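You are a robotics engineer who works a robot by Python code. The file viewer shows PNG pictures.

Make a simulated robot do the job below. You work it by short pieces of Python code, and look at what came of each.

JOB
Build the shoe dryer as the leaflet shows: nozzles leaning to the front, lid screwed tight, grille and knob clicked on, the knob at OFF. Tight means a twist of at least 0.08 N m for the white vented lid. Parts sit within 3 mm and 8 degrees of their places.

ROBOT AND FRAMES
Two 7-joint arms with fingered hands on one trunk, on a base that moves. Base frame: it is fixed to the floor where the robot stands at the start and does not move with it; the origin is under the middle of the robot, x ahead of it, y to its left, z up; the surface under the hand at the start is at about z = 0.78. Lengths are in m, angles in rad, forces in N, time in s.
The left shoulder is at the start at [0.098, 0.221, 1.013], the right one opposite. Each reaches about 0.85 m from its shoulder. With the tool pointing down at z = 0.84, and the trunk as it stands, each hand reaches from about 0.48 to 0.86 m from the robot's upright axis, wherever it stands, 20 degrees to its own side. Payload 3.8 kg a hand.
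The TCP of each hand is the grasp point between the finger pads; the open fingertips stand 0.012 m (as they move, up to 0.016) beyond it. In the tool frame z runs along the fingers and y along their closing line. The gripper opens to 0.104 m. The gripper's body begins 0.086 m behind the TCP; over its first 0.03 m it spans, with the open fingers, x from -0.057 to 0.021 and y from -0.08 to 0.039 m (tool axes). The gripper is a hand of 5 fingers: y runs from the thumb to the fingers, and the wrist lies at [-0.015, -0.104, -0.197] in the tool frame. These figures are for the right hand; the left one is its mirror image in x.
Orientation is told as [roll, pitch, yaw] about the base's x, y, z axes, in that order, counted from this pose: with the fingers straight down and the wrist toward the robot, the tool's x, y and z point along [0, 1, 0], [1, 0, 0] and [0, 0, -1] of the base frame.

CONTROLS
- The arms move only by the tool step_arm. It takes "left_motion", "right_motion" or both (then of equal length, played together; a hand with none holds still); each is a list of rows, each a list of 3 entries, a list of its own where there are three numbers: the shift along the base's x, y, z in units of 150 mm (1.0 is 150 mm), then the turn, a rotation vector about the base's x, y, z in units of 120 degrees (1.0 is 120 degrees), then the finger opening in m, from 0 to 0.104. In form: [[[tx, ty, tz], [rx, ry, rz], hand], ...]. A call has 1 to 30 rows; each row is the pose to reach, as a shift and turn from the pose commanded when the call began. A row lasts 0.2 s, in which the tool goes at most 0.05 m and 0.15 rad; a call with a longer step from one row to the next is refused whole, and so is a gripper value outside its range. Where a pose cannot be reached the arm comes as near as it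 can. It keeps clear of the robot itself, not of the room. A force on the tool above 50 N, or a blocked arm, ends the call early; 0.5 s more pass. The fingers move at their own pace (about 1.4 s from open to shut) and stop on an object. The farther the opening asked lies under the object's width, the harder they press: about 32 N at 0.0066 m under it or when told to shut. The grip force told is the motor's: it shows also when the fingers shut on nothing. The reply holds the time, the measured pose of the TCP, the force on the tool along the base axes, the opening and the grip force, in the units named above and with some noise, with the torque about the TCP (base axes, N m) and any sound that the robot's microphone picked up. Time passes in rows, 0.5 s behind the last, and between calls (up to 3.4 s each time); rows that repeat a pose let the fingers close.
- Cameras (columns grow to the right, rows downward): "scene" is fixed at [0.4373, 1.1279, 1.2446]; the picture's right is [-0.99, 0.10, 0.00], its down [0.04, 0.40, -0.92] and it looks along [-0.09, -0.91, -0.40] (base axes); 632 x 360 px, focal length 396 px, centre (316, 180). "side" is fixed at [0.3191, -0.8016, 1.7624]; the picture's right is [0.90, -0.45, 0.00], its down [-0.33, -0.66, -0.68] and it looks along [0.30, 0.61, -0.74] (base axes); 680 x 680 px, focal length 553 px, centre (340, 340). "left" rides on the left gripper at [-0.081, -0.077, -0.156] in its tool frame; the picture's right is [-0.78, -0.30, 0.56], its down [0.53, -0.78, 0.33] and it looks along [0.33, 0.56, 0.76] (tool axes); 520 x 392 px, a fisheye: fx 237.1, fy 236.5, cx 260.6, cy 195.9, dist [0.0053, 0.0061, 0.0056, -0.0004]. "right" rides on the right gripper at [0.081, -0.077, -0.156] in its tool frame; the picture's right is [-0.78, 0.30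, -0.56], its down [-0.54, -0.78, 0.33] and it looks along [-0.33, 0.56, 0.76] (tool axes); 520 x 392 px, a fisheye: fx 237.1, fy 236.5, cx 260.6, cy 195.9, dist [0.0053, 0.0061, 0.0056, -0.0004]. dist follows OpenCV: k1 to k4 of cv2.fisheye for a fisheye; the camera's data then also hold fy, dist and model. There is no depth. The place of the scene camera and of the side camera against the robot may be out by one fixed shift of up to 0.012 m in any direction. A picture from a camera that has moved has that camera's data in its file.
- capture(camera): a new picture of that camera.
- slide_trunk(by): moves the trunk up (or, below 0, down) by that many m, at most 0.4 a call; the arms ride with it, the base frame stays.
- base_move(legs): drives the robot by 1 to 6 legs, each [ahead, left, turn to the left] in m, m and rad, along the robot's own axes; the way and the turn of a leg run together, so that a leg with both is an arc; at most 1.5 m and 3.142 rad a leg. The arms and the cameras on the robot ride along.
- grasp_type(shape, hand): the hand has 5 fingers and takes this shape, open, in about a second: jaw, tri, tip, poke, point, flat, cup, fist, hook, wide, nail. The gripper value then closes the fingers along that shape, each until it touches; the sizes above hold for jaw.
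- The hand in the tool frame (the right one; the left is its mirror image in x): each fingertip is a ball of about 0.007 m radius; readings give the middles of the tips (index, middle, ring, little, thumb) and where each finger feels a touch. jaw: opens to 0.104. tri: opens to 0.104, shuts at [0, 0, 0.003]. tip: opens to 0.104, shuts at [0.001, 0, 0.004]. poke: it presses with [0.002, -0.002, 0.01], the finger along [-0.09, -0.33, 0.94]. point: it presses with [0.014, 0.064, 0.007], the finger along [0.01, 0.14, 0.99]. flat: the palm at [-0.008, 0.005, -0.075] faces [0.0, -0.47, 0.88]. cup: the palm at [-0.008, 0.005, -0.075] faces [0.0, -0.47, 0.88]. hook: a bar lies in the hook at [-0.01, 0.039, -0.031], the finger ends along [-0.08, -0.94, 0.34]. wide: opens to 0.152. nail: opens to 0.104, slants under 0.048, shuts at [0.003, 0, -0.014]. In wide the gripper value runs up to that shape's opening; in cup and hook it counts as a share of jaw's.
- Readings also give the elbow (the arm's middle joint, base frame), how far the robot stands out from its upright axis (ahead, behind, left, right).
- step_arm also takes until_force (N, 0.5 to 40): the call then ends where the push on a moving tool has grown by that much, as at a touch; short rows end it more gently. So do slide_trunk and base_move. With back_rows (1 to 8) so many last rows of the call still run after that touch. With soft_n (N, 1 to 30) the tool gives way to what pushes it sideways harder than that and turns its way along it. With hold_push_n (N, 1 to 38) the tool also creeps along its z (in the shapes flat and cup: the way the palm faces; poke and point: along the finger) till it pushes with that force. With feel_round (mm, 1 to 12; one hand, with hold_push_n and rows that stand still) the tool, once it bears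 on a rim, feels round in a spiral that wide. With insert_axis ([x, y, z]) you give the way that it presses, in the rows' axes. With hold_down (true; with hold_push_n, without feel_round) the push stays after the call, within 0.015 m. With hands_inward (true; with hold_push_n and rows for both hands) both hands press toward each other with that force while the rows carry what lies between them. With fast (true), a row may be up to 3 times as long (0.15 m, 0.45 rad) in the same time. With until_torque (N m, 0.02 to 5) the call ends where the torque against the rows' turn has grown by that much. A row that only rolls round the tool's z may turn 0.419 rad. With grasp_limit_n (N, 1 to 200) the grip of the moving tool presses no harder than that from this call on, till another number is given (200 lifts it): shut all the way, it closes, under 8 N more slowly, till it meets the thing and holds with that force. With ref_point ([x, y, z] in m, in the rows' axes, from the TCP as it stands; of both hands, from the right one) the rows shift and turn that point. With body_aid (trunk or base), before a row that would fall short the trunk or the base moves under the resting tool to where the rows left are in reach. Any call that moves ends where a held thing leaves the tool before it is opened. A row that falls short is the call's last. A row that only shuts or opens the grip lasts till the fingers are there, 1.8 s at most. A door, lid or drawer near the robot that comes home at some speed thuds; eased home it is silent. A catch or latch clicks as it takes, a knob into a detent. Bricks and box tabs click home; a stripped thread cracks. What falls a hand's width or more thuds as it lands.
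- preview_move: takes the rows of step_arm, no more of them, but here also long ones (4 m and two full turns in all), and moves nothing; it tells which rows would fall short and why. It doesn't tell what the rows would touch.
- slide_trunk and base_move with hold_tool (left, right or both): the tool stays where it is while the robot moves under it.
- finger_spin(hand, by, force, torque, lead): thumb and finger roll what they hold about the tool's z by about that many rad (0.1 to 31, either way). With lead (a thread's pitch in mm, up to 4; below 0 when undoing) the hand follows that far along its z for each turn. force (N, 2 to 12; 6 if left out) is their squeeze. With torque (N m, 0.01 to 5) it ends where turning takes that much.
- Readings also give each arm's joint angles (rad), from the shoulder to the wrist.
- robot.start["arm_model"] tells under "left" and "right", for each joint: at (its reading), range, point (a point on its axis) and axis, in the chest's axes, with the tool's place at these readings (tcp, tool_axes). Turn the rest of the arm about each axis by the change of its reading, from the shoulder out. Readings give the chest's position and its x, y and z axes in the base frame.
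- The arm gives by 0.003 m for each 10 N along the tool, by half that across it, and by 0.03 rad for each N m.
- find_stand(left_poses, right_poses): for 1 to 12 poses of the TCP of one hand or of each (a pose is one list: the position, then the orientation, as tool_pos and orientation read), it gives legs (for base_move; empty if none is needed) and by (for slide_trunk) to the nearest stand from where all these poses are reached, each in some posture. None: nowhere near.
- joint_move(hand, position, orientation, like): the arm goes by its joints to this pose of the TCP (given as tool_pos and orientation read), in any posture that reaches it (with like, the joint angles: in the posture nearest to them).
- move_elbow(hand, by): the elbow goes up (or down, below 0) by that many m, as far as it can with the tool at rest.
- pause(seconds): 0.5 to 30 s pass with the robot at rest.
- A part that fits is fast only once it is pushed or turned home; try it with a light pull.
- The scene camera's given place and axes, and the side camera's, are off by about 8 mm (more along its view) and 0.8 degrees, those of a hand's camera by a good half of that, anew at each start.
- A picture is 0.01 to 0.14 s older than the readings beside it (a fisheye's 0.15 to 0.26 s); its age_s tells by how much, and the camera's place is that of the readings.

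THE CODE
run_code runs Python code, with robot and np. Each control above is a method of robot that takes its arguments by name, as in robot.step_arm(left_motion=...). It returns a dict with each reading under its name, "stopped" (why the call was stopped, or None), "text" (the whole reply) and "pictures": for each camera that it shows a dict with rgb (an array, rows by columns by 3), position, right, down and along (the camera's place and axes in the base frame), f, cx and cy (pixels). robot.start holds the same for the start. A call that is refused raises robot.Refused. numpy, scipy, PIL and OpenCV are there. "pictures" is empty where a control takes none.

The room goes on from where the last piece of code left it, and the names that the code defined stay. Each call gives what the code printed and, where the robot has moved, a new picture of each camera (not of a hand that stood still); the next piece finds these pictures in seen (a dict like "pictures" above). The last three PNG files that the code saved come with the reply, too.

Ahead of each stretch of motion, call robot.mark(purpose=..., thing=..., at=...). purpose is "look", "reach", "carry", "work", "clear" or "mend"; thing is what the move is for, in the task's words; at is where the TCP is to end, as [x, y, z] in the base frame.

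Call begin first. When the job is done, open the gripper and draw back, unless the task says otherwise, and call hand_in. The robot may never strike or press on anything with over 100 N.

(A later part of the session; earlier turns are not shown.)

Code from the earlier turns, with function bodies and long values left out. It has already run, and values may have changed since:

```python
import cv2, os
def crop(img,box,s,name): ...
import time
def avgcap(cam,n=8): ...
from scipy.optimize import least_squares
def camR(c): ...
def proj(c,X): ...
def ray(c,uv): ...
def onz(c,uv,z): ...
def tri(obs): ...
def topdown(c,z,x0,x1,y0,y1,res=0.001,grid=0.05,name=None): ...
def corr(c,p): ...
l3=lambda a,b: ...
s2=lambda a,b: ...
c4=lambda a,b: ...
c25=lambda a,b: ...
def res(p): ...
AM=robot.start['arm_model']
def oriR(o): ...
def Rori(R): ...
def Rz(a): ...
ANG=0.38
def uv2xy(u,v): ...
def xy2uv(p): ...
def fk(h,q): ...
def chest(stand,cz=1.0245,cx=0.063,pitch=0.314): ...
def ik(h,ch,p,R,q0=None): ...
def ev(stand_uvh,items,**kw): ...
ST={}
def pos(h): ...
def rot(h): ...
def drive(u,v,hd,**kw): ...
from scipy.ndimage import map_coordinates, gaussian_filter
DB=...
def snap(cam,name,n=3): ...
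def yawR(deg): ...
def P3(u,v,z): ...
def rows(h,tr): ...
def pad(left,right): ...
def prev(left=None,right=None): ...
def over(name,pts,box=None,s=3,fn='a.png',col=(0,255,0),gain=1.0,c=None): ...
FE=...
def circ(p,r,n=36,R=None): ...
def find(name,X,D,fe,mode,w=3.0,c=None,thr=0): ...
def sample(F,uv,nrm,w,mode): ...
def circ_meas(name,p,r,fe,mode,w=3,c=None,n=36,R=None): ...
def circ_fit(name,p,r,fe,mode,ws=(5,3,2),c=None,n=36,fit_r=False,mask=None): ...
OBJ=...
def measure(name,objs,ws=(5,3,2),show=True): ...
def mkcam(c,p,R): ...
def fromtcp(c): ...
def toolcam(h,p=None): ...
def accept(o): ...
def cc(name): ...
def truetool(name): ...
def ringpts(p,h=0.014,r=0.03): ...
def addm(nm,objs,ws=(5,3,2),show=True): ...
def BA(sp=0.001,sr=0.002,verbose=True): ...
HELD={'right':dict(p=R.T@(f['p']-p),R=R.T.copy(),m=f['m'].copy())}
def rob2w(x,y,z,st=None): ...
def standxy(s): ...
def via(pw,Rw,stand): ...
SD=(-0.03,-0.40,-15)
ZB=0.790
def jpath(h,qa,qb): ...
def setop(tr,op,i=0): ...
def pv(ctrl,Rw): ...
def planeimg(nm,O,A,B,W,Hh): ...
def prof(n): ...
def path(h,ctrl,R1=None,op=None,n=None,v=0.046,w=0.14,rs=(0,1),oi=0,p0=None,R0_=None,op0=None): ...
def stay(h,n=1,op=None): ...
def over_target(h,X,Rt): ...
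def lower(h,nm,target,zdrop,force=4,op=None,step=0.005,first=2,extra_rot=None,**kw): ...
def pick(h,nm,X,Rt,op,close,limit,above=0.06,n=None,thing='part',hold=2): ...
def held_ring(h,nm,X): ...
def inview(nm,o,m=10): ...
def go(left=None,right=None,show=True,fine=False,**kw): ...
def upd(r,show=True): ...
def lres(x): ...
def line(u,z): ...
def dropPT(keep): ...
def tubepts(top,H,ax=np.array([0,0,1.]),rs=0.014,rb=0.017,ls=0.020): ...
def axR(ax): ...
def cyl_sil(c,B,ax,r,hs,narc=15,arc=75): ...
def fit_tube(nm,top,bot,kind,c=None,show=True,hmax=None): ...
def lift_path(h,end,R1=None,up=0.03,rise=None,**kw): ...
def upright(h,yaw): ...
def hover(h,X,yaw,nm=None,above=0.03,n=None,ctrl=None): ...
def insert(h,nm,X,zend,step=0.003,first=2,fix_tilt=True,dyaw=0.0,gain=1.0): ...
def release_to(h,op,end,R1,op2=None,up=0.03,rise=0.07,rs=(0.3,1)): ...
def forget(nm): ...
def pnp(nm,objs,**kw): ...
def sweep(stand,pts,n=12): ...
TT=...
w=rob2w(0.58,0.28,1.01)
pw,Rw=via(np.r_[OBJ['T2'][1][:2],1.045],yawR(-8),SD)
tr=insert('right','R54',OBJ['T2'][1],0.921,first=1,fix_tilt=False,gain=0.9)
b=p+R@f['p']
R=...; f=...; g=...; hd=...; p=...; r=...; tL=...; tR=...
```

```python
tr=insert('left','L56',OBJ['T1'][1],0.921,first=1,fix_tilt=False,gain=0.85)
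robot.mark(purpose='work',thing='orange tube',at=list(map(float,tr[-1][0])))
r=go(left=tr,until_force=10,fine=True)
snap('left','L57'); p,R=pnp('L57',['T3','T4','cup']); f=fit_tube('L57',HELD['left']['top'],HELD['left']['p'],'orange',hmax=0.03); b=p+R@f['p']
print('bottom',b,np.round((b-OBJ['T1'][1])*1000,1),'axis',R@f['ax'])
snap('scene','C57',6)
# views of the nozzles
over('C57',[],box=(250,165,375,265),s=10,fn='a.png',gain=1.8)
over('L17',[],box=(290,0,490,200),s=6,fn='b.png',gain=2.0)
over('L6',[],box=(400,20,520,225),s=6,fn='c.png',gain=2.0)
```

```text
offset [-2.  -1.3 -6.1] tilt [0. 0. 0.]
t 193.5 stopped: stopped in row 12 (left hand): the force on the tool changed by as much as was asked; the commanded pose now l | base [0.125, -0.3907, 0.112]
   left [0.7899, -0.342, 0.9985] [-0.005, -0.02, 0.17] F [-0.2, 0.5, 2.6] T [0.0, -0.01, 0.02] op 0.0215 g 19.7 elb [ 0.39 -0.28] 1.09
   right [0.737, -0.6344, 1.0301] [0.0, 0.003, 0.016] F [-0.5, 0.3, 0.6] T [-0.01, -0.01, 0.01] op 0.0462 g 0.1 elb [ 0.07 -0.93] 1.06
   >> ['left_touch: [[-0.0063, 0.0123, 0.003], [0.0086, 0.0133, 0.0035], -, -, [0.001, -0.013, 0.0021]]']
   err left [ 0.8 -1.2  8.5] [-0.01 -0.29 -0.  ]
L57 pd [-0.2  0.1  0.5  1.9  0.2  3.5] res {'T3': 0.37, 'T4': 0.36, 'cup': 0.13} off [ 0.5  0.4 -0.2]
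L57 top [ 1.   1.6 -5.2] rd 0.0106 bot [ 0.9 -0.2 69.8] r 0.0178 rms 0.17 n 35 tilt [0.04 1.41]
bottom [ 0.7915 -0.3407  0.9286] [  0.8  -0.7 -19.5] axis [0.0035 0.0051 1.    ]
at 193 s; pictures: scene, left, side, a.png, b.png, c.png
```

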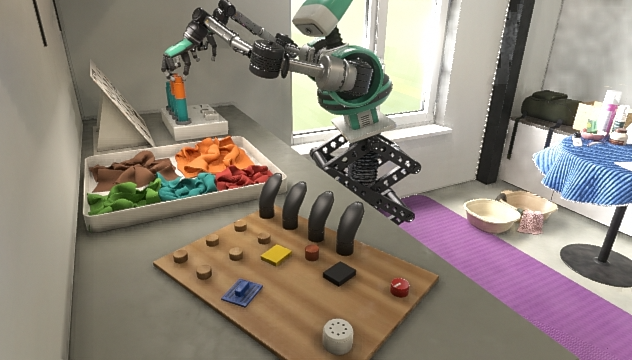

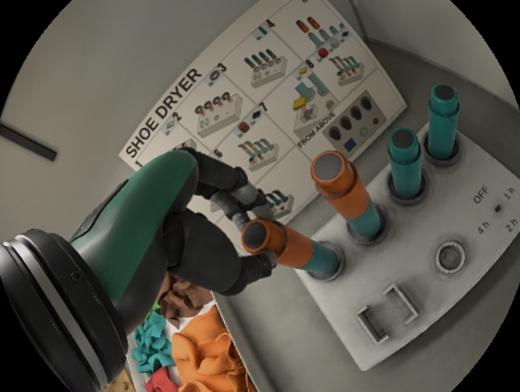

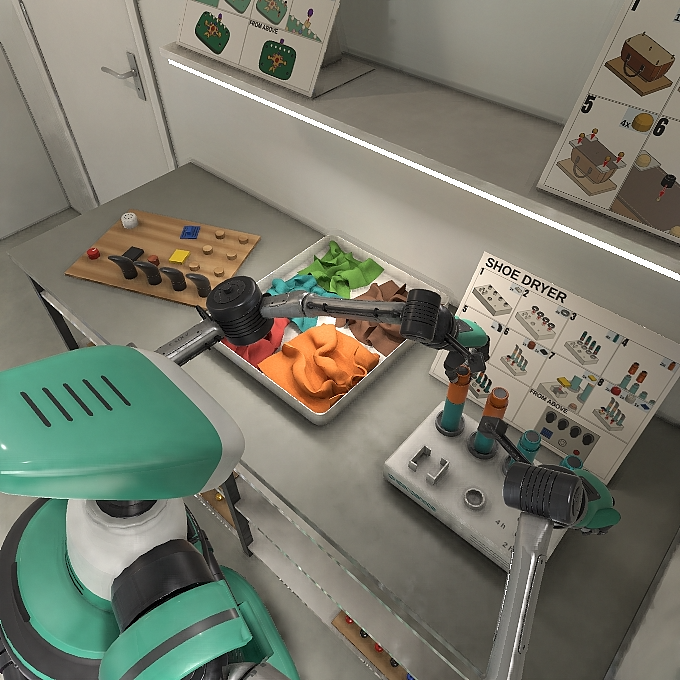

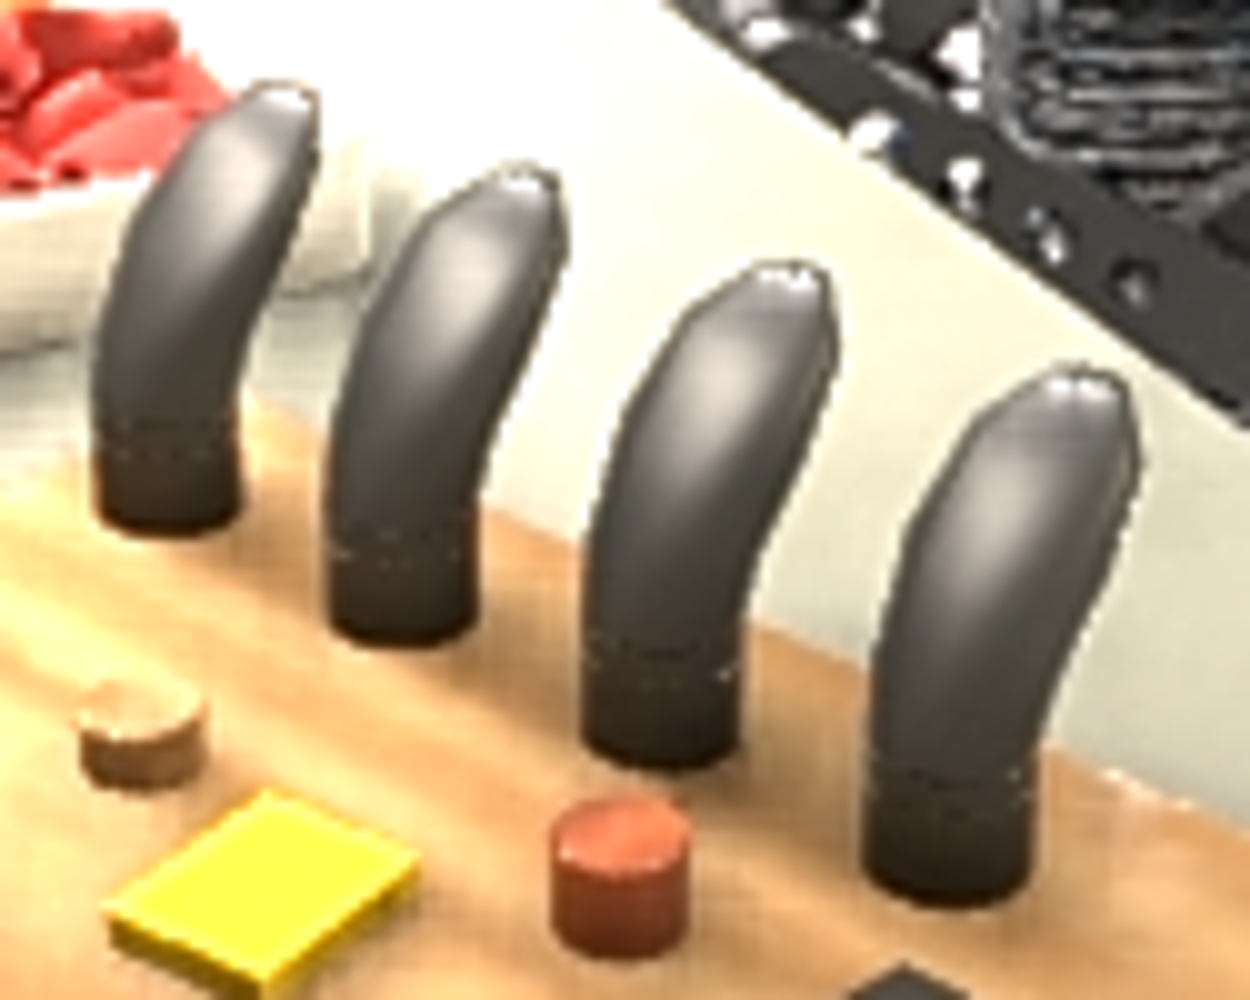

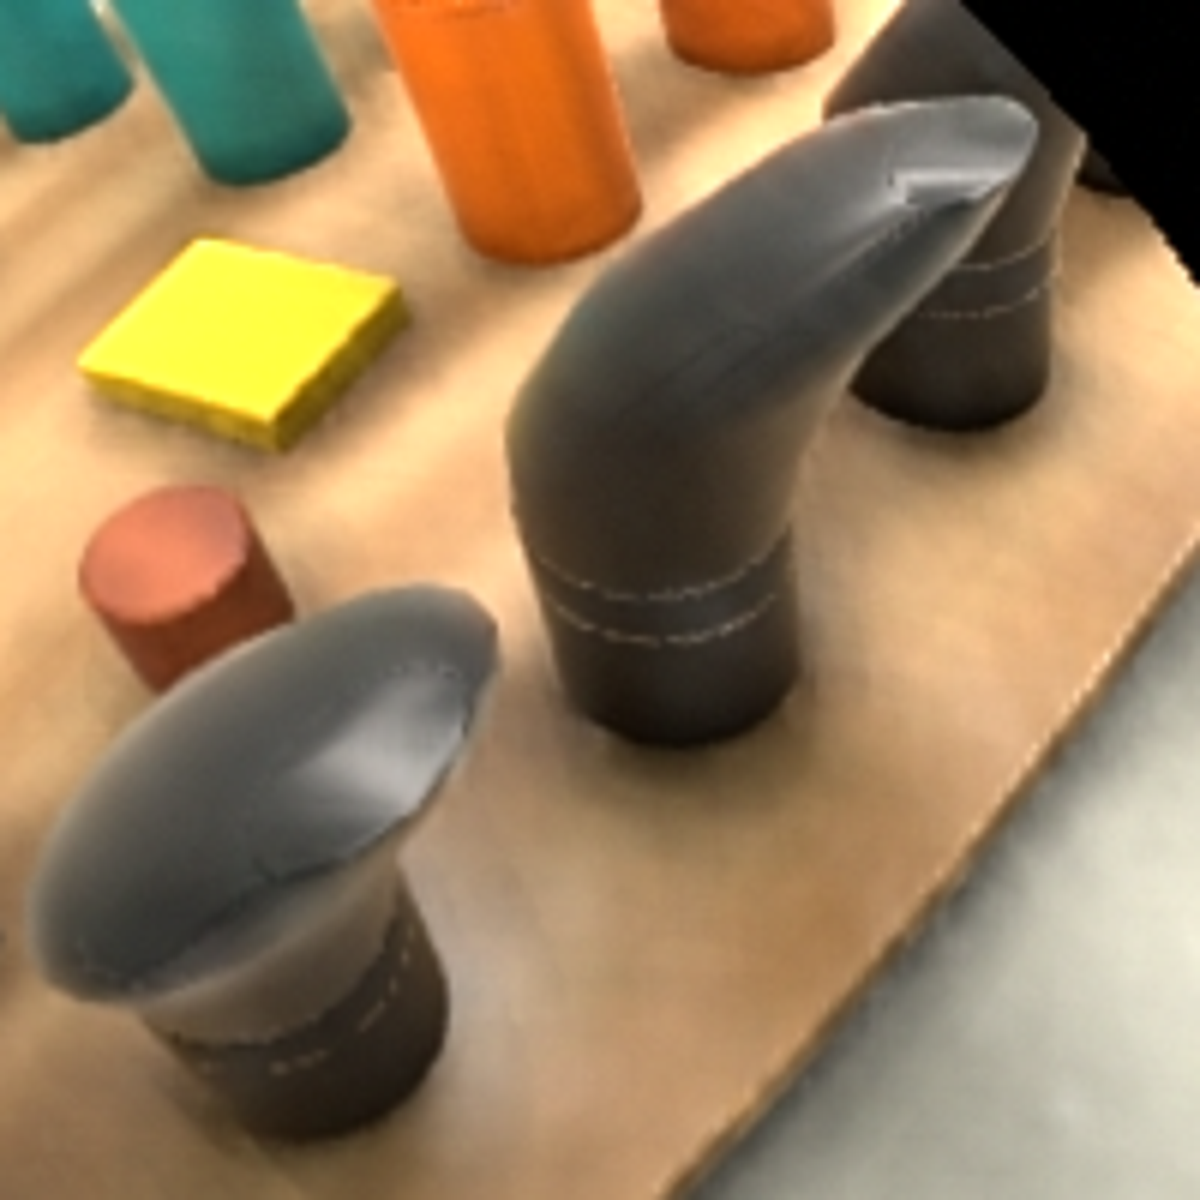

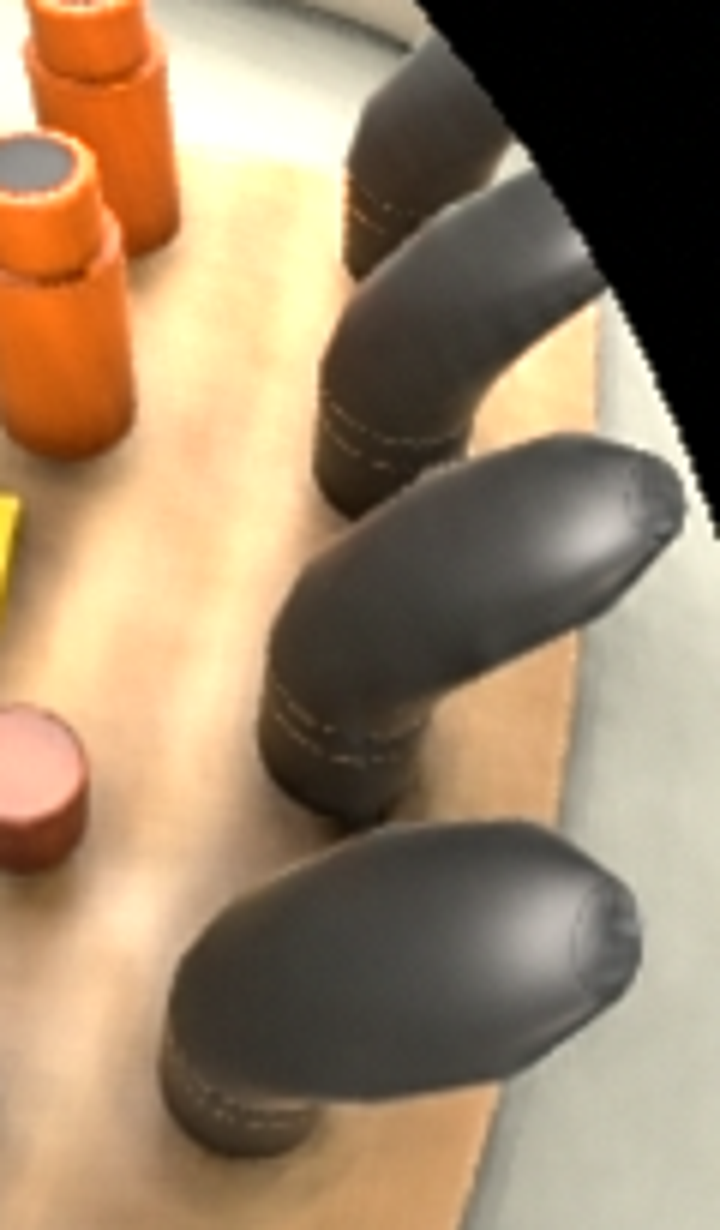

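```python
NT=40
SEC0=np.array([[0.024,0,0.0173,0.0173],[0.036,-0.001,0.019,0.017],[0.048,-0.004,0.0215,0.016],[0.060,-0.011,0.0235,0.015],[0.072,-0.019,0.023,0.013],[0.083,-0.028,0.019,0.010],[0.091,-0.037,0.011,0.007],[0.095,-0.042,0.005,0.003]])
def noz_verts(SEC,r0=0.0173):
    S=np.vstack([[0,0,1e-4,1e-4],[0,0,r0,r0],[0.012,0,r0,r0],SEC,[SEC[-1,0]+0.0005,SEC[-1,1],1e-4,1e-4]]); o=[S[0],S[1]]
    for a,b in zip(S[1:-2],S[2:-1]): o+=[a+(b-a)*t for t in(0.5,1)]
    S=np.array(o+[S[-1]]); th=np.arange(NT)*2*np.pi/NT
    return np.stack([S[:,1,None]+S[:,3,None]*np.cos(th),S[:,2,None]*np.sin(th),S[:,0,None]+0*th],-1)
def mesh_sil(c,V,others=()):
    """silhouette edges (index pairs) of a tube mesh V[k,j,3], outward image normals"""
    K=len(V); Vn=np.roll(V,-1,1); n=np.cross(Vn[1:]-V[:-1],V[1:]-Vn[:-1]); cen=(V[1:]+V[:-1]+Vn[1:]+Vn[:-1])/4
    fr=np.sum(n*(np.asarray(c['position'])-cen),-1)>0; E=[]
    for k,j in zip(*np.where(fr!=np.roll(fr,1,1))): E.append((k*NT+j,(k+1)*NT+j))
    for k,j in zip(*np.where(fr[1:]!=fr[:-1])): E.append(((k+1)*NT+j,(k+1)*NT+(j+1)%NT))
    E=np.array(E); U=proj(c,V.reshape(-1,3)); uv=U[E].mean(1); t=U[E[:,1]]-U[E[:,0]]; ln=np.linalg.norm(t,axis=1)
    def mask(Vs,sc=4):
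        M=np.zeros((int(c['rgb'].shape[0]*sc),int(c['rgb'].shape[1]*sc)),np.uint8)
        for W in Vs:
            Uu=proj(c,W)
            for k in range(len(W)-1): cv2.fillConvexPoly(M,cv2.convexHull(np.round((Uu[k:k+2].reshape(-1,2)*sc-0.5)*8).astype(np.int32)),255,8,3)
        return M
    M=mask([V]); at=lambda M,q:map_coordinates(M,[q[:,1]*4-.5,q[:,0]*4-.5],order=0,cval=0)>0
    nr=np.stack([t[:,1],-t[:,0]],-1)/np.maximum(ln,1e-9)[:,None]; a,b=at(M,uv+0.8*nr),at(M,uv-0.8*nr); nr[a]*=-1; ok=(a!=b)&(ln>0.6)&~at(M,uv+2.5*nr)
    if len(others): Mo=mask(others); ok&=~at(Mo,uv+3*nr)&~at(Mo,uv-2*nr)
    H_,W_=c['rgb'].shape[:2]; ok&=(uv[:,0]>5)&(uv[:,0]<W_-5)&(uv[:,1]>5)&(uv[:,1]<H_-5)
    if c.get('model')=='fisheye': ok&=np.hypot(uv[:,0]-260.6,uv[:,1]-195.9)<262
    return E[ok],uv[ok],nr[ok]
NZ={1:[0.474,0.308,0.78],2:[0.421,0.361,0.78],3:[0.368,0.414,0.78],4:[0.316,0.468,0.78]}
def nozW(V,x,z=None): return V@Rz(x[2]).T+[x[0],x[1],ZB+0.0005 if z is None else z]
VIEWS={'C57':[1,2,3,4],'L0':[1,2,3,4],'L6':[3,4],'L17':[3,4],'L16':[2,3,4],'L27':[1,2],'L49':[1,2,3],'L50':[1,2],'L52':[1,2,3,4],'R6':[1,2,3],'R16':[1,2,3],'R52':[1,2],'R31':[1],'S48':[3,4],'L29':[3,4]}
pnp('L52',['pel','knob']); pnp('L29',['pel','knob','oA','oB']); pnp('R31',['tA','tC','oA','oB'])
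FE['sl']=lambda I:np.sqrt(np.maximum(I.mean(-1),0))
SEC=SEC0.copy(); r0=0.0173; t0=time.time()
for it,w in enumerate((6,5,4,3,2,2)):
    V=noz_verts(SEC,r0); obs=[]
    for nm,ks in VIEWS.items():
        c=cc(nm); F=FE['sl'](DB[nm]['rgb']); Ws={k:nozW(V,NZ[k]) for k in NZ}
        for k in ks:
            E,uv,nr=mesh_sil(c,Ws[k],[Ws[j] for j in NZ if j!=k])
            if len(E)<5: continue
            d,st=sample(F,uv,nr,w if nm[0] not in 'SC' else max(2,w*0.6),'up'); ok=st>0.3; obs.append((nm,c,k,E[ok],(uv+d[:,None]*nr)[ok],nr[ok]))
    def un(x): 
        S=x[13:].reshape(-1,4).copy(); return x[:12].reshape(4,3),x[12],S
    def f(x):
        N,r_,S=un(x); V=noz_verts(S,r_).reshape(-1,3); out=[np.sum((proj(c,nozW(V[E],N[k-1])).mean(1)-m)*nr,1) for nm,c,k,E,m,nr in obs]
        return np.concatenate(out+[(S[:-1,0]-SEC0[:-1,0])/0.002,(S-SEC0).ravel()/0.01,[S[0,1]/1e-4,(S[0,2]-r_)/2e-4,(S[0,3]-r_)/2e-4]])
    s=least_squares(f,np.r_[np.array([NZ[k] for k in NZ]).ravel(),r0,SEC.ravel()],loss='cauchy',f_scale=0.7 if it<3 else 0.4,x_scale=np.r_[[.001,.001,.03]*4,[.001]*33],max_nfev=12)
    N,r0,SEC=un(s.x); NZ={k:N[k-1] for k in NZ}; print(it,np.median(np.abs(s.fun)),len(s.fun),round(time.time()-t0))
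print(N,np.degrees(N[:,2]),r0); print(np.round(SEC*1000,1))
def silpts(c,W): return mesh_sil(c,W)[1]
V=noz_verts(SEC,r0)
over('L17',[silpts(cc('L17'),nozW(V,NZ[k])) for k in(3,4)],box=(290,0,490,200),s=5,fn='a.png',gain=2.0)
over('C57',[silpts(cc('C57'),nozW(V,NZ[k])) for k in NZ],box=(250,165,375,265),s=8,fn='b.png',gain=1.5)
over('L50',[silpts(cc('L50'),nozW(V,NZ[k])) for k in(1,2)],box=(300,200,500,392),s=4,fn='c.png',gain=1.5)
```

```text
L52 pd [ 0.  -0.2 -0.5 -0.1  0.6 -0.4] res {'pel': 0.22, 'knob': 0.21} off [ 0.  -0.5  0.4]
L29 pd [ 0.3 -0.5 -0.   2.1  0.9  0.3] res {'pel': 0.31, 'knob': 0.18, 'oA': 0.05, 'oB': 0.06} off [ 0.9 -0.5  0. ]
R31 pd [-0.5  0.1 -0.6  1.6 -1.9 -0.6] res {'tA': 0.03, 'tC': 0.08, 'oA': 0.1, 'oB': 0.11} off [-0.8  0.6  0.1]
0 0.20309700888801674 2531 4
1 0.18980894491866956 2714 8
2 0.18364123329484686 2535 12
3 0.17993273086536793 2552 16
4 0.1780211147483852 2491 21
5 0.17756732032234104 2581 25
[[0.4753 0.3099 0.7857]
 [0.4229 0.3629 0.7813]
 [0.3702 0.4161 0.7835]
 [0.3175 0.4694 0.7909]] [45.0153 44.7662 44.8924 45.3128] 0.017545721464044386
[[ 24.1   0.   17.5  17.6]
 [ 31.4  -0.1  17.6  17.5]
 [ 45.2  -3.7  18.9  17.4]
 [ 63.4 -14.7  22.2  14.3]
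 [ 72.  -21.7  21.3  12.8]
 [ 82.6 -31.6  19.6   9.7]
 [ 90.7 -40.9  11.6   4.9]
 [ 93.1 -42.    9.4   5.8]]
at 193 s; pictures: a.png, b.png, c.png
```

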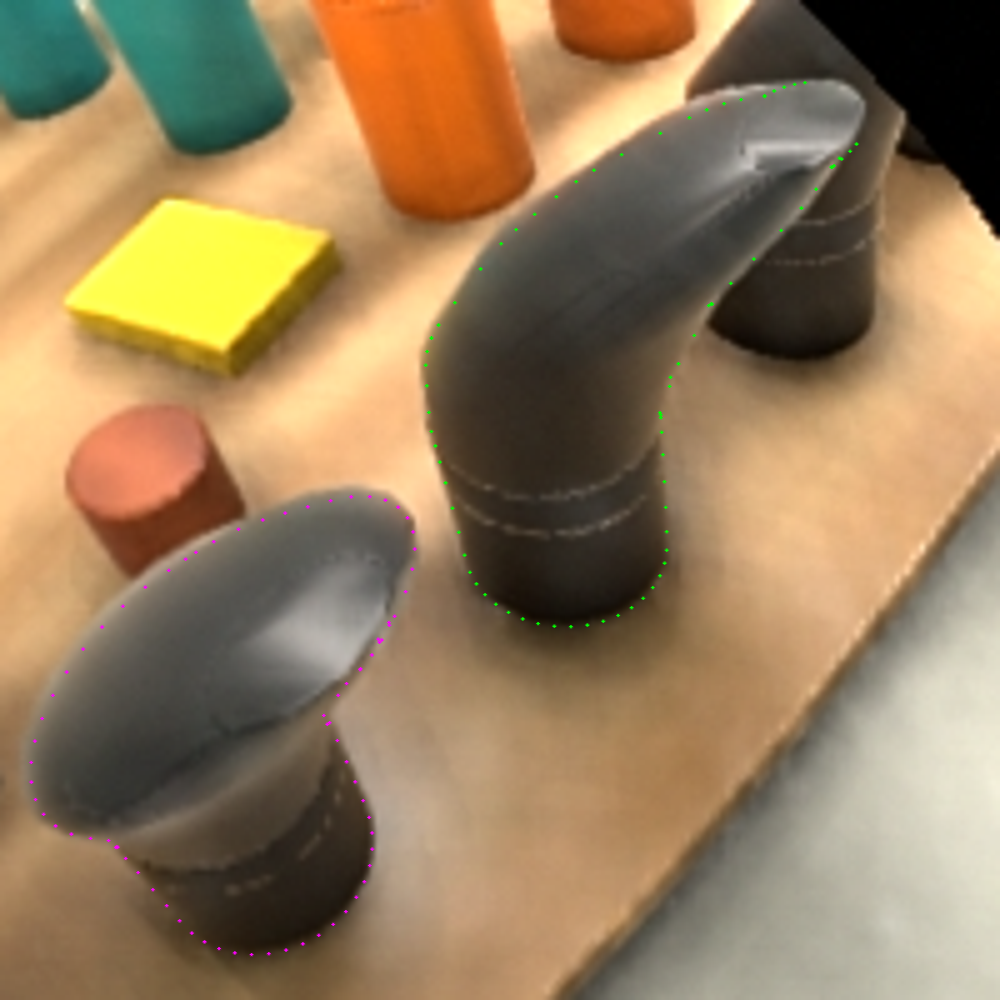

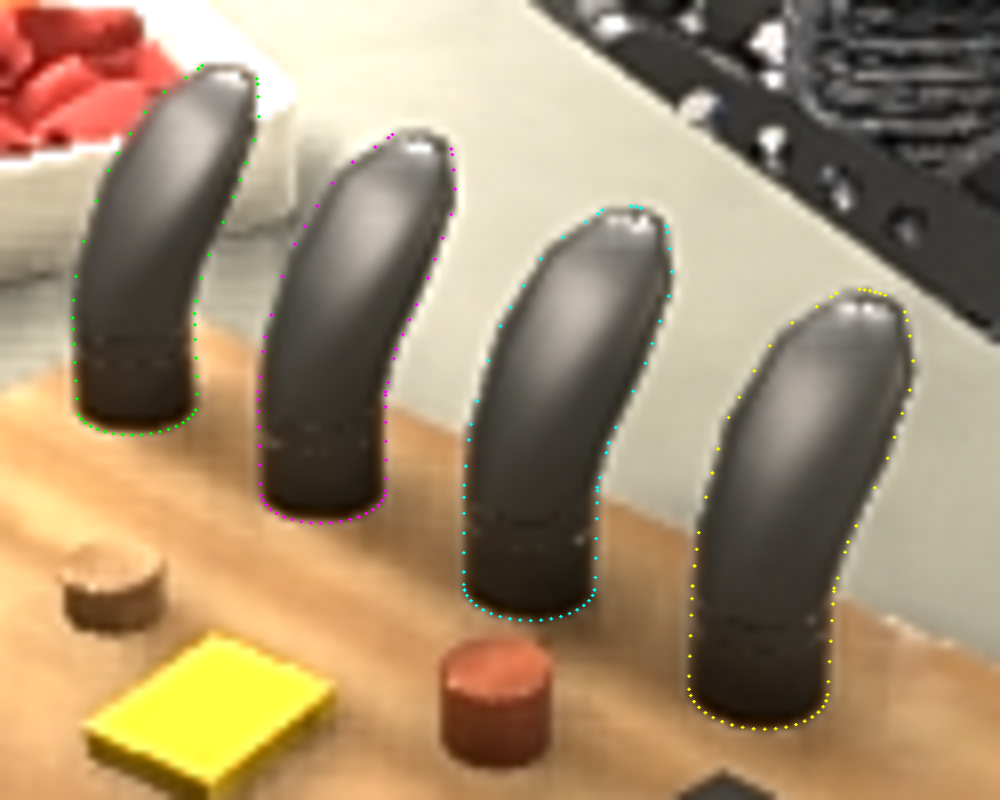

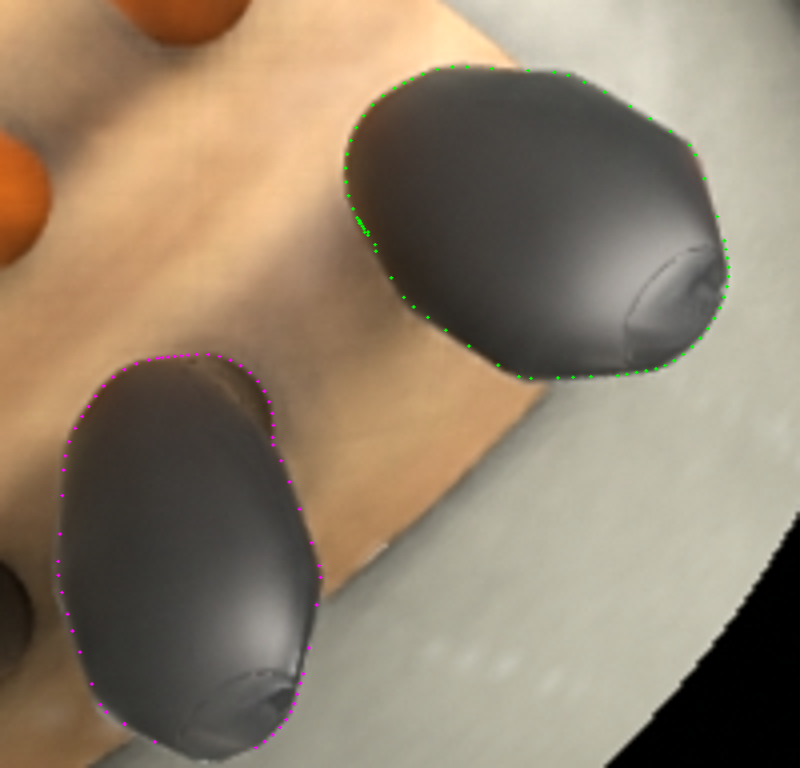

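```python
NV=noz_verts(SEC,r0); PHI=np.radians(36)
RNG=np.array([[0,1,0],[np.cos(PHI),0,np.sin(PHI)],[np.sin(PHI),0,-np.cos(PHI)]]).T   # tool axes in the nozzle frame
PNG=np.array([-0.0192,0,0.0675])-0.0035*RNG[:,2]
def noz_grasp(B,psi): return np.array(B)+Rz(psi)@PNG,Rz(psi)@RNG
def ev2(stand,items):
    ch=chest(list(standxy(stand))); print('stand',stand)
    for n,h,p,R in items:
        q0=np.array([1.9,0.8,-1.5,1.7,1.3,-1.0,0.8]) if h=='left' else np.array([1.9,0.8,-1.5,1.7,-1.9,1.0,-2.2])
        q,e,mg,el=ik(h,ch,p,R,q0); print(' %-6s %-5s err %.3f margin %.2f elbow uv %s z %.2f q %s'%(n,h,e,mg,np.round(xy2uv(el),2),el[2],np.round(q,2)))
it=[('n%d'%k,h,*noz_grasp([*NZ[k][:2],ZB+dz],NZ[k][2])) for k,h in((1,'right'),(2,'right'),(3,'left'),(4,'left')) for dz in(0,0.12)]
ev2((-0.08,-0.10,15),it)
it=[(n,h,*noz_grasp([*OBJ[n][1][:2],z],ANG)) for n,h,z in(('T3','right',0.9285),('T3','right',0.97),('T4','right',0.9285),('T4','right',0.97),('T2','left',0.9845),('T2','left',1.03),('T1','left',0.9845),('T1','left',1.03))]
ev2(SD,it); ev2((-0.08,-0.38,-15),it)
print(Rori(noz_grasp([0,0,0],ANG)[1]))
```

```text
stand (-0.08, -0.1, 15)
 n1     right err 0.000 margin 0.05 elbow uv [ 0.36 -0.3 ] z 1.07 q [ 2.14  0.39 -1.98  1.88 -2.81  1.19 -1.29]
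 n1     right err 0.000 margin 0.30 elbow uv [ 0.35 -0.32] z 1.11 q [ 2.25  0.45 -1.75  1.87 -2.56  1.21 -1.56]
 n2     right err 0.000 margin 0.17 elbow uv [ 0.35 -0.22] z 1.09 q [ 2.19  0.12 -2.01  1.72 -2.69  1.24 -1.21]
 n2     right err 0.000 margin 0.38 elbow uv [ 0.34 -0.25] z 1.13 q [ 2.31  0.2  -1.8   1.71 -2.49  1.25 -1.47]
 n3     left  err 0.000 margin 0.31 elbow uv [0.05 0.39] z 0.89 q [ 1.11  0.93 -0.92  2.2   0.02 -1.32  1.23]
 n3     left  err 0.000 margin 0.32 elbow uv [0.07 0.41] z 1.00 q [ 1.76  1.01 -1.22  2.19  0.44 -1.41  1.27]
 n4     left  err 0.000 margin 0.26 elbow uv [-0.02  0.42] z 0.92 q [ 0.96  1.19 -0.76  2.25  0.12 -1.13  1.27]
 n4     left  err 0.000 margin 0.27 elbow uv [0.   0.43] z 0.99 q [ 1.59  1.25 -1.03  2.24  0.51 -1.24  1.18]
stand (-0.03, -0.4, -15)
 T3     right err 0.000 margin 0.56 elbow uv [ 0.1  -0.92] z 1.03 q [ 1.96  1.1  -1.41  1.9  -2.3   0.74 -2.28]
 T3     right err 0.000 margin 0.65 elbow uv [ 0.1  -0.92] z 1.04 q [ 2.05  1.07 -1.4   1.85 -2.18  0.79 -2.35]
 T4     right err 0.000 margin 0.45 elbow uv [ 0.07 -0.93] z 1.03 q [ 1.99  1.19 -1.46  1.76 -2.07  0.59 -2.55]
 T4     right err 0.000 margin 0.37 elbow uv [ 0.08 -0.92] z 1.04 q [ 2.05  1.16 -1.41  1.72 -1.96  0.67 -2.63]
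 T2     left  err 0.000 margin 0.28 elbow uv [ 0.37 -0.34] z 1.11 q [ 2.22 -0.12 -1.54  1.2   0.61 -1.63  1.48]
 T2     left  err 0.000 margin 0.25 elbow uv [ 0.36 -0.35] z 1.13 q [ 2.3  -0.15 -1.5   1.1   0.66 -1.62  1.39]
 T1     left  err 0.000 margin 0.33 elbow uv [ 0.39 -0.27] z 1.13 q [ 2.28  0.16 -1.59  1.56  0.69 -1.67  1.55]
 T1     left  err 0.000 margin 0.34 elbow uv [ 0.38 -0.27] z 1.14 q [ 2.34  0.14 -1.54  1.48  0.73 -1.67  1.46]
stand (-0.08, -0.38, -15)
 T3     right err 0.000 margin 0.64 elbow uv [ 0.08 -0.89] z 1.04 q [ 2.04  0.98 -1.53  1.66 -2.22  0.62 -2.36]
 T3     right err 0.000 margin 0.55 elbow uv [ 0.09 -0.88] z 1.06 q [ 2.11  0.95 -1.51  1.62 -2.1   0.68 -2.45]
 T4     right err 0.000 margin 0.32 elbow uv [ 0.06 -0.89] z 1.04 q [ 2.07  1.04 -1.58  1.51 -1.92  0.5  -2.69]
 T4     right err 0.000 margin 0.23 elbow uv [ 0.07 -0.89] z 1.05 q [ 2.1   1.01 -1.5   1.46 -1.84  0.59 -2.78]
 T2     left  err 0.000 margin 0.15 elbow uv [ 0.31 -0.36] z 1.09 q [ 2.14 -0.25 -1.47  0.87  0.49 -1.47  1.34]
 T2     left  err 0.000 margin 0.10 elbow uv [ 0.29 -0.37] z 1.11 q [ 2.23 -0.3  -1.44  0.73  0.56 -1.44  1.26]
 T1     left  err 0.000 margin 0.43 elbow uv [ 0.35 -0.27] z 1.09 q [ 2.15  0.07 -1.49  1.31  0.53 -1.58  1.4 ]
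 T1     left  err 0.000 margin 0.43 elbow uv [ 0.34 -0.28] z 1.11 q [ 2.23  0.04 -1.45  1.23  0.59 -1.57  1.33]
[ 0.     -0.6283  0.38  ]
at 193 s; pictures: none, as the robot has not moved
```

```python
import inspect
snap('scene','C58');snap('side','S58');snap('right','R58')
crop(DB['C58']['rgb'],(0,0,632,360),2,'a.png');crop(DB['S58']['rgb'],(0,0,680,680),1.6,'b.png');crop(DB['R58']['rgb'],(0,0,520,392),2,'c.png')
print(ST['left_joint angles'],ST['right_joint angles'],AM['left']['range'],AM['right']['range'])
```

```text
[2.061, 0.148, -1.347, 1.161, 1.073, -1.539, 1.023] [2.018, 1.126, -1.176, 1.735, -1.827, 1.583, -2.496] [[-1.15192, 2.96706], [-0.40143, 2.56563], [-2.56563, 2.56563], [0.03491, 2.51327], [-2.86234, 2.86234], [-2.00713, 2.00713], [-3.00197, 3.00197]] [[-1.15192, 2.96706], [-0.40143, 2.56563], [-2.56563, 2.56563], [0.03491, 2.51327], [-2.86234, 2.86234], [-2.00713, 2.00713], [-3.00197, 3.00197]]
at 193 s; pictures: a.png, b.png, c.png
```

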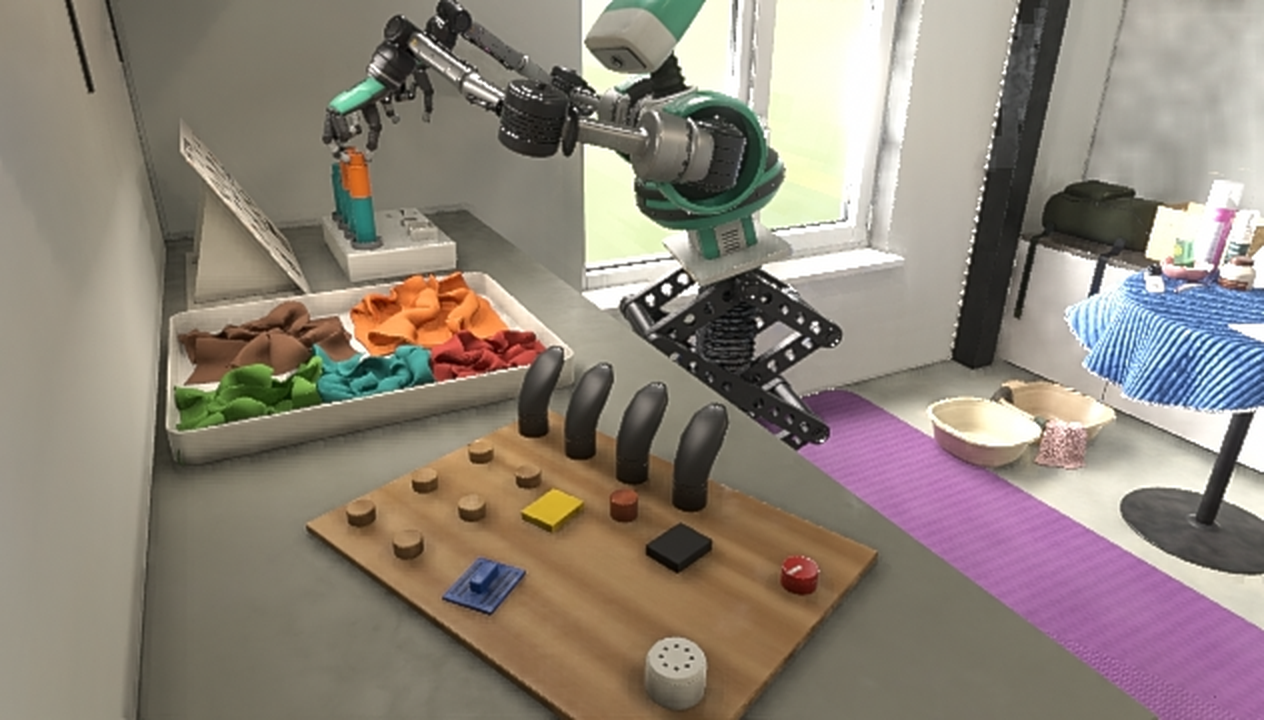

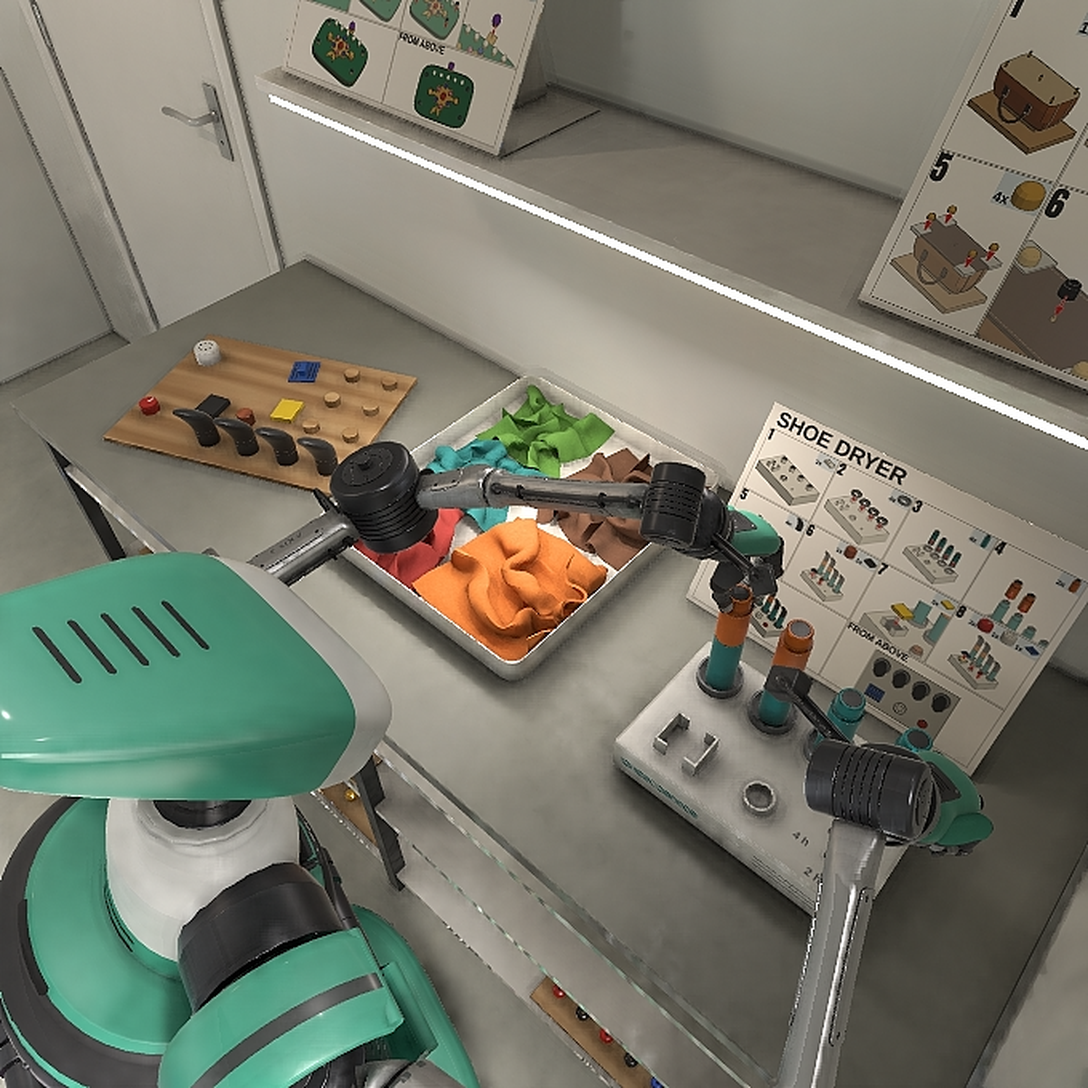

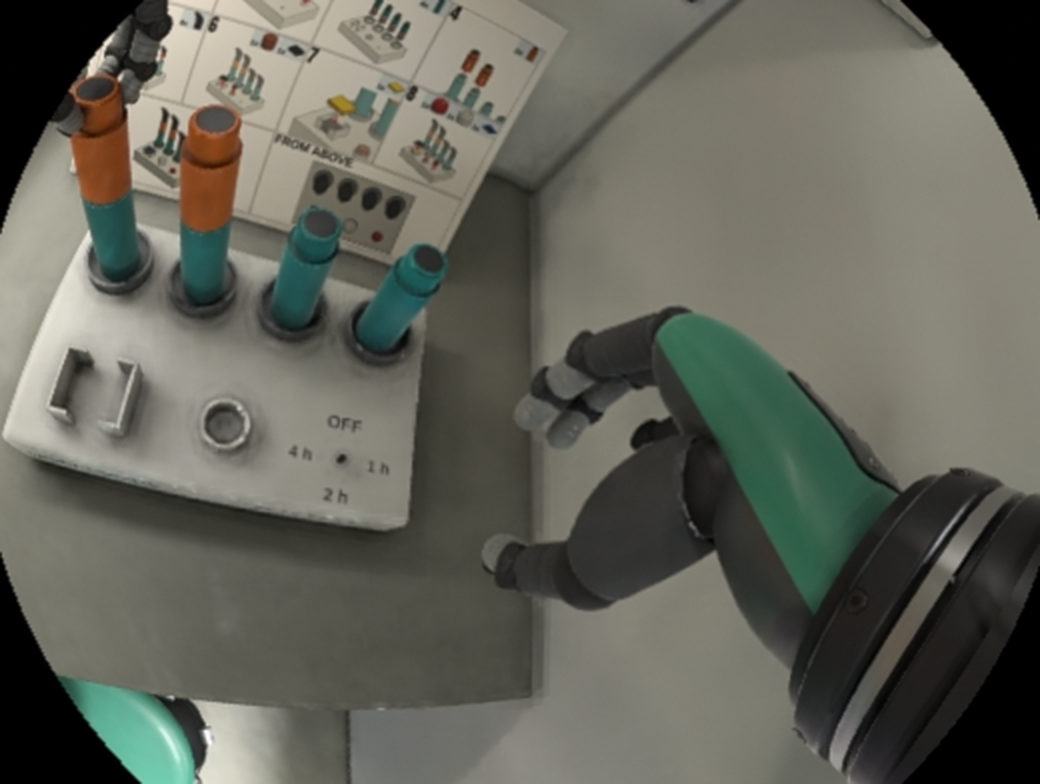

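```python
def nB(i): return np.r_[NZ[i][:2],ZB+0.0005]
items=[]
for i,h in((1,'right'),(4,'left'),(2,'right'),(3,'left')):
    p,R=noz_grasp(nB(i),NZ[i][2]); items.append(('n%d'%i,h,p,R)); print(i,np.round(xy2uv(p),3))
for s in [(-0.10,0.0,15),(-0.12,0.0,20),(-0.15,0.0,20),(-0.15,0.05,15),(-0.2,0.0,20),(-0.2,-0.03,23)]: ev2(s,items)
it2=[]
for n,h,B in(('T3','right',np.r_[OBJ['T3'][1][:2],0.9285]),('T4','right',np.r_[OBJ['T4'][1][:2],0.9285]),('O2','left',np.r_[OBJ['T2'][1][:2],0.9845]),('O1','left',np.r_[OBJ['T1'][1][:2],0.9845])):
    p,R=noz_grasp(B,ANG); it2.append((n,h,p,R))
for s in [SD,(-0.08,-0.45,-12),(-0.12,-0.5,-10),(-0.12,-0.45,-15)]: ev2(s,it2)
```

```text
1 [0.537 0.103]
4 [0.449 0.31 ]
2 [0.508 0.172]
3 [0.479 0.241]
stand (-0.1, 0.0, 15)
 n1     right err 0.000 margin 0.00 elbow uv [ 0.3  -0.25] z 1.15 q [ 2.52  0.51 -2.41  2.08 -2.86  1.   -0.98]
 n4     left  err 0.000 margin 0.27 elbow uv [0.04 0.47] z 0.87 q [ 1.07  0.84 -0.91  2.24 -0.05 -1.43  1.2 ]
 n2     right err 0.000 margin 0.01 elbow uv [ 0.34 -0.23] z 1.06 q [ 2.12  0.5  -1.96  2.   -2.85  1.23 -1.31]
 n3     left  err 0.000 margin 0.40 elbow uv [0.11 0.44] z 0.88 q [ 1.27  0.62 -1.12  2.11 -0.09 -1.55  1.26]
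stand (-0.12, 0.0, 20)
 n1     right err 0.001 margin 0.00 elbow uv [ 0.29 -0.24] z 1.16 q [ 2.6   0.59 -2.53  2.09 -2.86  0.96 -0.96]
 n4     left  err 0.000 margin 0.43 elbow uv [0.03 0.46] z 0.87 q [ 1.19  0.67 -1.01  2.09 -0.05 -1.38  1.17]
 n2     right err 0.000 margin 0.00 elbow uv [ 0.33 -0.23] z 1.07 q [ 2.16  0.63 -2.02  2.02 -2.86  1.2  -1.3 ]
 n3     left  err 0.000 margin 0.53 elbow uv [0.09 0.42] z 0.88 q [ 1.32  0.46 -1.16  1.95 -0.09 -1.47  1.23]
stand (-0.15, 0.0, 20)
 n1     right err 0.001 margin 0.00 elbow uv [ 0.28 -0.26] z 1.12 q [ 2.46  0.69 -2.39  1.98 -2.86  0.91 -1.14]
 n4     left  err 0.000 margin 0.55 elbow uv [0.02 0.45] z 0.86 q [ 1.21  0.59 -0.99  1.97 -0.06 -1.33  1.13]
 n2     right err 0.000 margin 0.00 elbow uv [ 0.3  -0.23] z 1.07 q [ 2.15  0.63 -2.01  1.93 -2.86  1.12 -1.33]
 n3     left  err 0.000 margin 0.60 elbow uv [0.07 0.41] z 0.88 q [ 1.33  0.39 -1.14  1.82 -0.1  -1.41  1.2 ]
stand (-0.15, 0.05, 15)
 n1     right err 0.002 margin 0.00 elbow uv [ 0.25 -0.3 ] z 1.02 q [ 1.93  0.93 -1.75  1.98 -2.86  0.9  -1.65]
 n4     left  err 0.000 margin 0.47 elbow uv [0.06 0.5 ] z 0.91 q [ 1.4   0.68 -1.23  2.04 -0.   -1.48  1.35]
 n2     right err 0.000 margin 0.00 elbow uv [ 0.27 -0.21] z 1.10 q [ 2.32  0.58 -2.2   1.96 -2.86  1.   -1.19]
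 n3     left  err 0.000 margin 0.46 elbow uv [0.11 0.45] z 0.91 q [ 1.46  0.43 -1.29  1.87 -0.04 -1.55  1.36]
stand (-0.2, 0.0, 20)
 n1     right err 0.001 margin 0.00 elbow uv [ 0.24 -0.28] z 1.06 q [ 2.17  0.8  -2.06  1.79 -2.86  0.82 -1.43]
 n4     left  err 0.000 margin 0.76 elbow uv [0.   0.43] z 0.88 q [ 1.32  0.5  -1.06  1.75 -0.03 -1.25  1.15]
 n2     right err 0.000 margin 0.00 elbow uv [ 0.26 -0.23] z 1.05 q [ 2.08  0.63 -1.96  1.76 -2.86  0.98 -1.41]
 n3     left  err 0.000 margin 0.69 elbow uv [0.04 0.38] z 0.89 q [ 1.4   0.29 -1.14  1.59 -0.08 -1.3   1.2 ]
stand (-0.2, -0.03, 23)
 n1     right err 0.001 margin 0.00 elbow uv [ 0.25 -0.27] z 1.09 q [ 2.3   0.73 -2.24  1.79 -2.86  0.84 -1.27]
 n4     left  err 0.000 margin 0.83 elbow uv [-0.02  0.41] z 0.88 q [ 1.32  0.46 -1.03  1.69 -0.01 -1.16  1.1 ]
 n2     right err 0.000 margin 0.00 elbow uv [ 0.27 -0.23] z 1.04 q [ 2.03  0.63 -1.9   1.73 -2.86  1.03 -1.44]
 n3     left  err 0.000 margin 0.68 elbow uv [0.03 0.36] z 0.89 q [ 1.41  0.27 -1.14  1.54 -0.05 -1.22  1.18]
stand (-0.03, -0.4, -15)
 T3     right err 0.000 margin 0.56 elbow uv [ 0.1  -0.92] z 1.03 q [ 1.96  1.1  -1.41  1.9  -2.3   0.74 -2.28]
 T4     right err 0.000 margin 0.45 elbow uv [ 0.07 -0.93] z 1.03 q [ 1.99  1.19 -1.46  1.76 -2.07  0.59 -2.55]
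 O2     left  err 0.000 margin 0.28 elbow uv [ 0.37 -0.34] z 1.11 q [ 2.22 -0.12 -1.54  1.2   0.61 -1.63  1.48]
 O1     left  err 0.000 margin 0.33 elbow uv [ 0.39 -0.27] z 1.13 q [ 2.28  0.16 -1.59  1.56  0.69 -1.67  1.55]
stand (-0.08, -0.45, -12)
 T3     right err 0.000 margin 0.47 elbow uv [ 0.11 -0.95] z 1.04 q [ 2.    0.97 -1.47  1.8  -2.4   0.79 -2.17]
 T4     right err 0.000 margin 0.61 elbow uv [ 0.08 -0.96] z 1.04 q [ 2.01  1.08 -1.49  1.7  -2.21  0.64 -2.39]
 O2     left  err 0.000 margin 0.37 elbow uv [ 0.33 -0.35] z 1.09 q [ 2.15 -0.03 -1.47  1.21  0.52 -1.54  1.38]
 O1     left  err 0.000 margin 0.42 elbow uv [ 0.35 -0.27] z 1.09 q [ 2.16  0.24 -1.48  1.53  0.56 -1.58  1.41]
stand (-0.12, -0.5, -10)
 T3     right err 0.000 margin 0.41 elbow uv [ 0.12 -0.96] z 1.05 q [ 2.05  0.83 -1.54  1.69 -2.45  0.82 -2.07]
 T4     right err 0.000 margin 0.55 elbow uv [ 0.09 -0.99] z 1.04 q [ 2.03  0.95 -1.52  1.63 -2.32  0.68 -2.27]
 O2     left  err 0.000 margin 0.45 elbow uv [ 0.3  -0.36] z 1.07 q [ 2.08  0.05 -1.4   1.23  0.46 -1.46  1.29]
 O1     left  err 0.000 margin 0.51 elbow uv [ 0.31 -0.29] z 1.07 q [ 2.05  0.31 -1.37  1.51  0.48 -1.49  1.28]
stand (-0.12, -0.45, -15)
 T3     right err 0.000 margin 0.51 elbow uv [ 0.09 -0.92] z 1.05 q [ 2.06  0.76 -1.57  1.56 -2.35  0.69 -2.18]
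 T4     right err 0.000 margin 0.59 elbow uv [ 0.07 -0.94] z 1.05 q [ 2.09  0.85 -1.62  1.46 -2.14  0.54 -2.41]
 O2     left  err 0.000 margin 0.41 elbow uv [ 0.3  -0.36] z 1.07 q [ 2.08  0.01 -1.41  1.12  0.44 -1.48  1.3 ]
 O1     left  err 0.000 margin 0.47 elbow uv [ 0.32 -0.28] z 1.07 q [ 2.07  0.29 -1.4   1.45  0.47 -1.53  1.31]
at 193 s; pictures: none, as the robot has not moved
```

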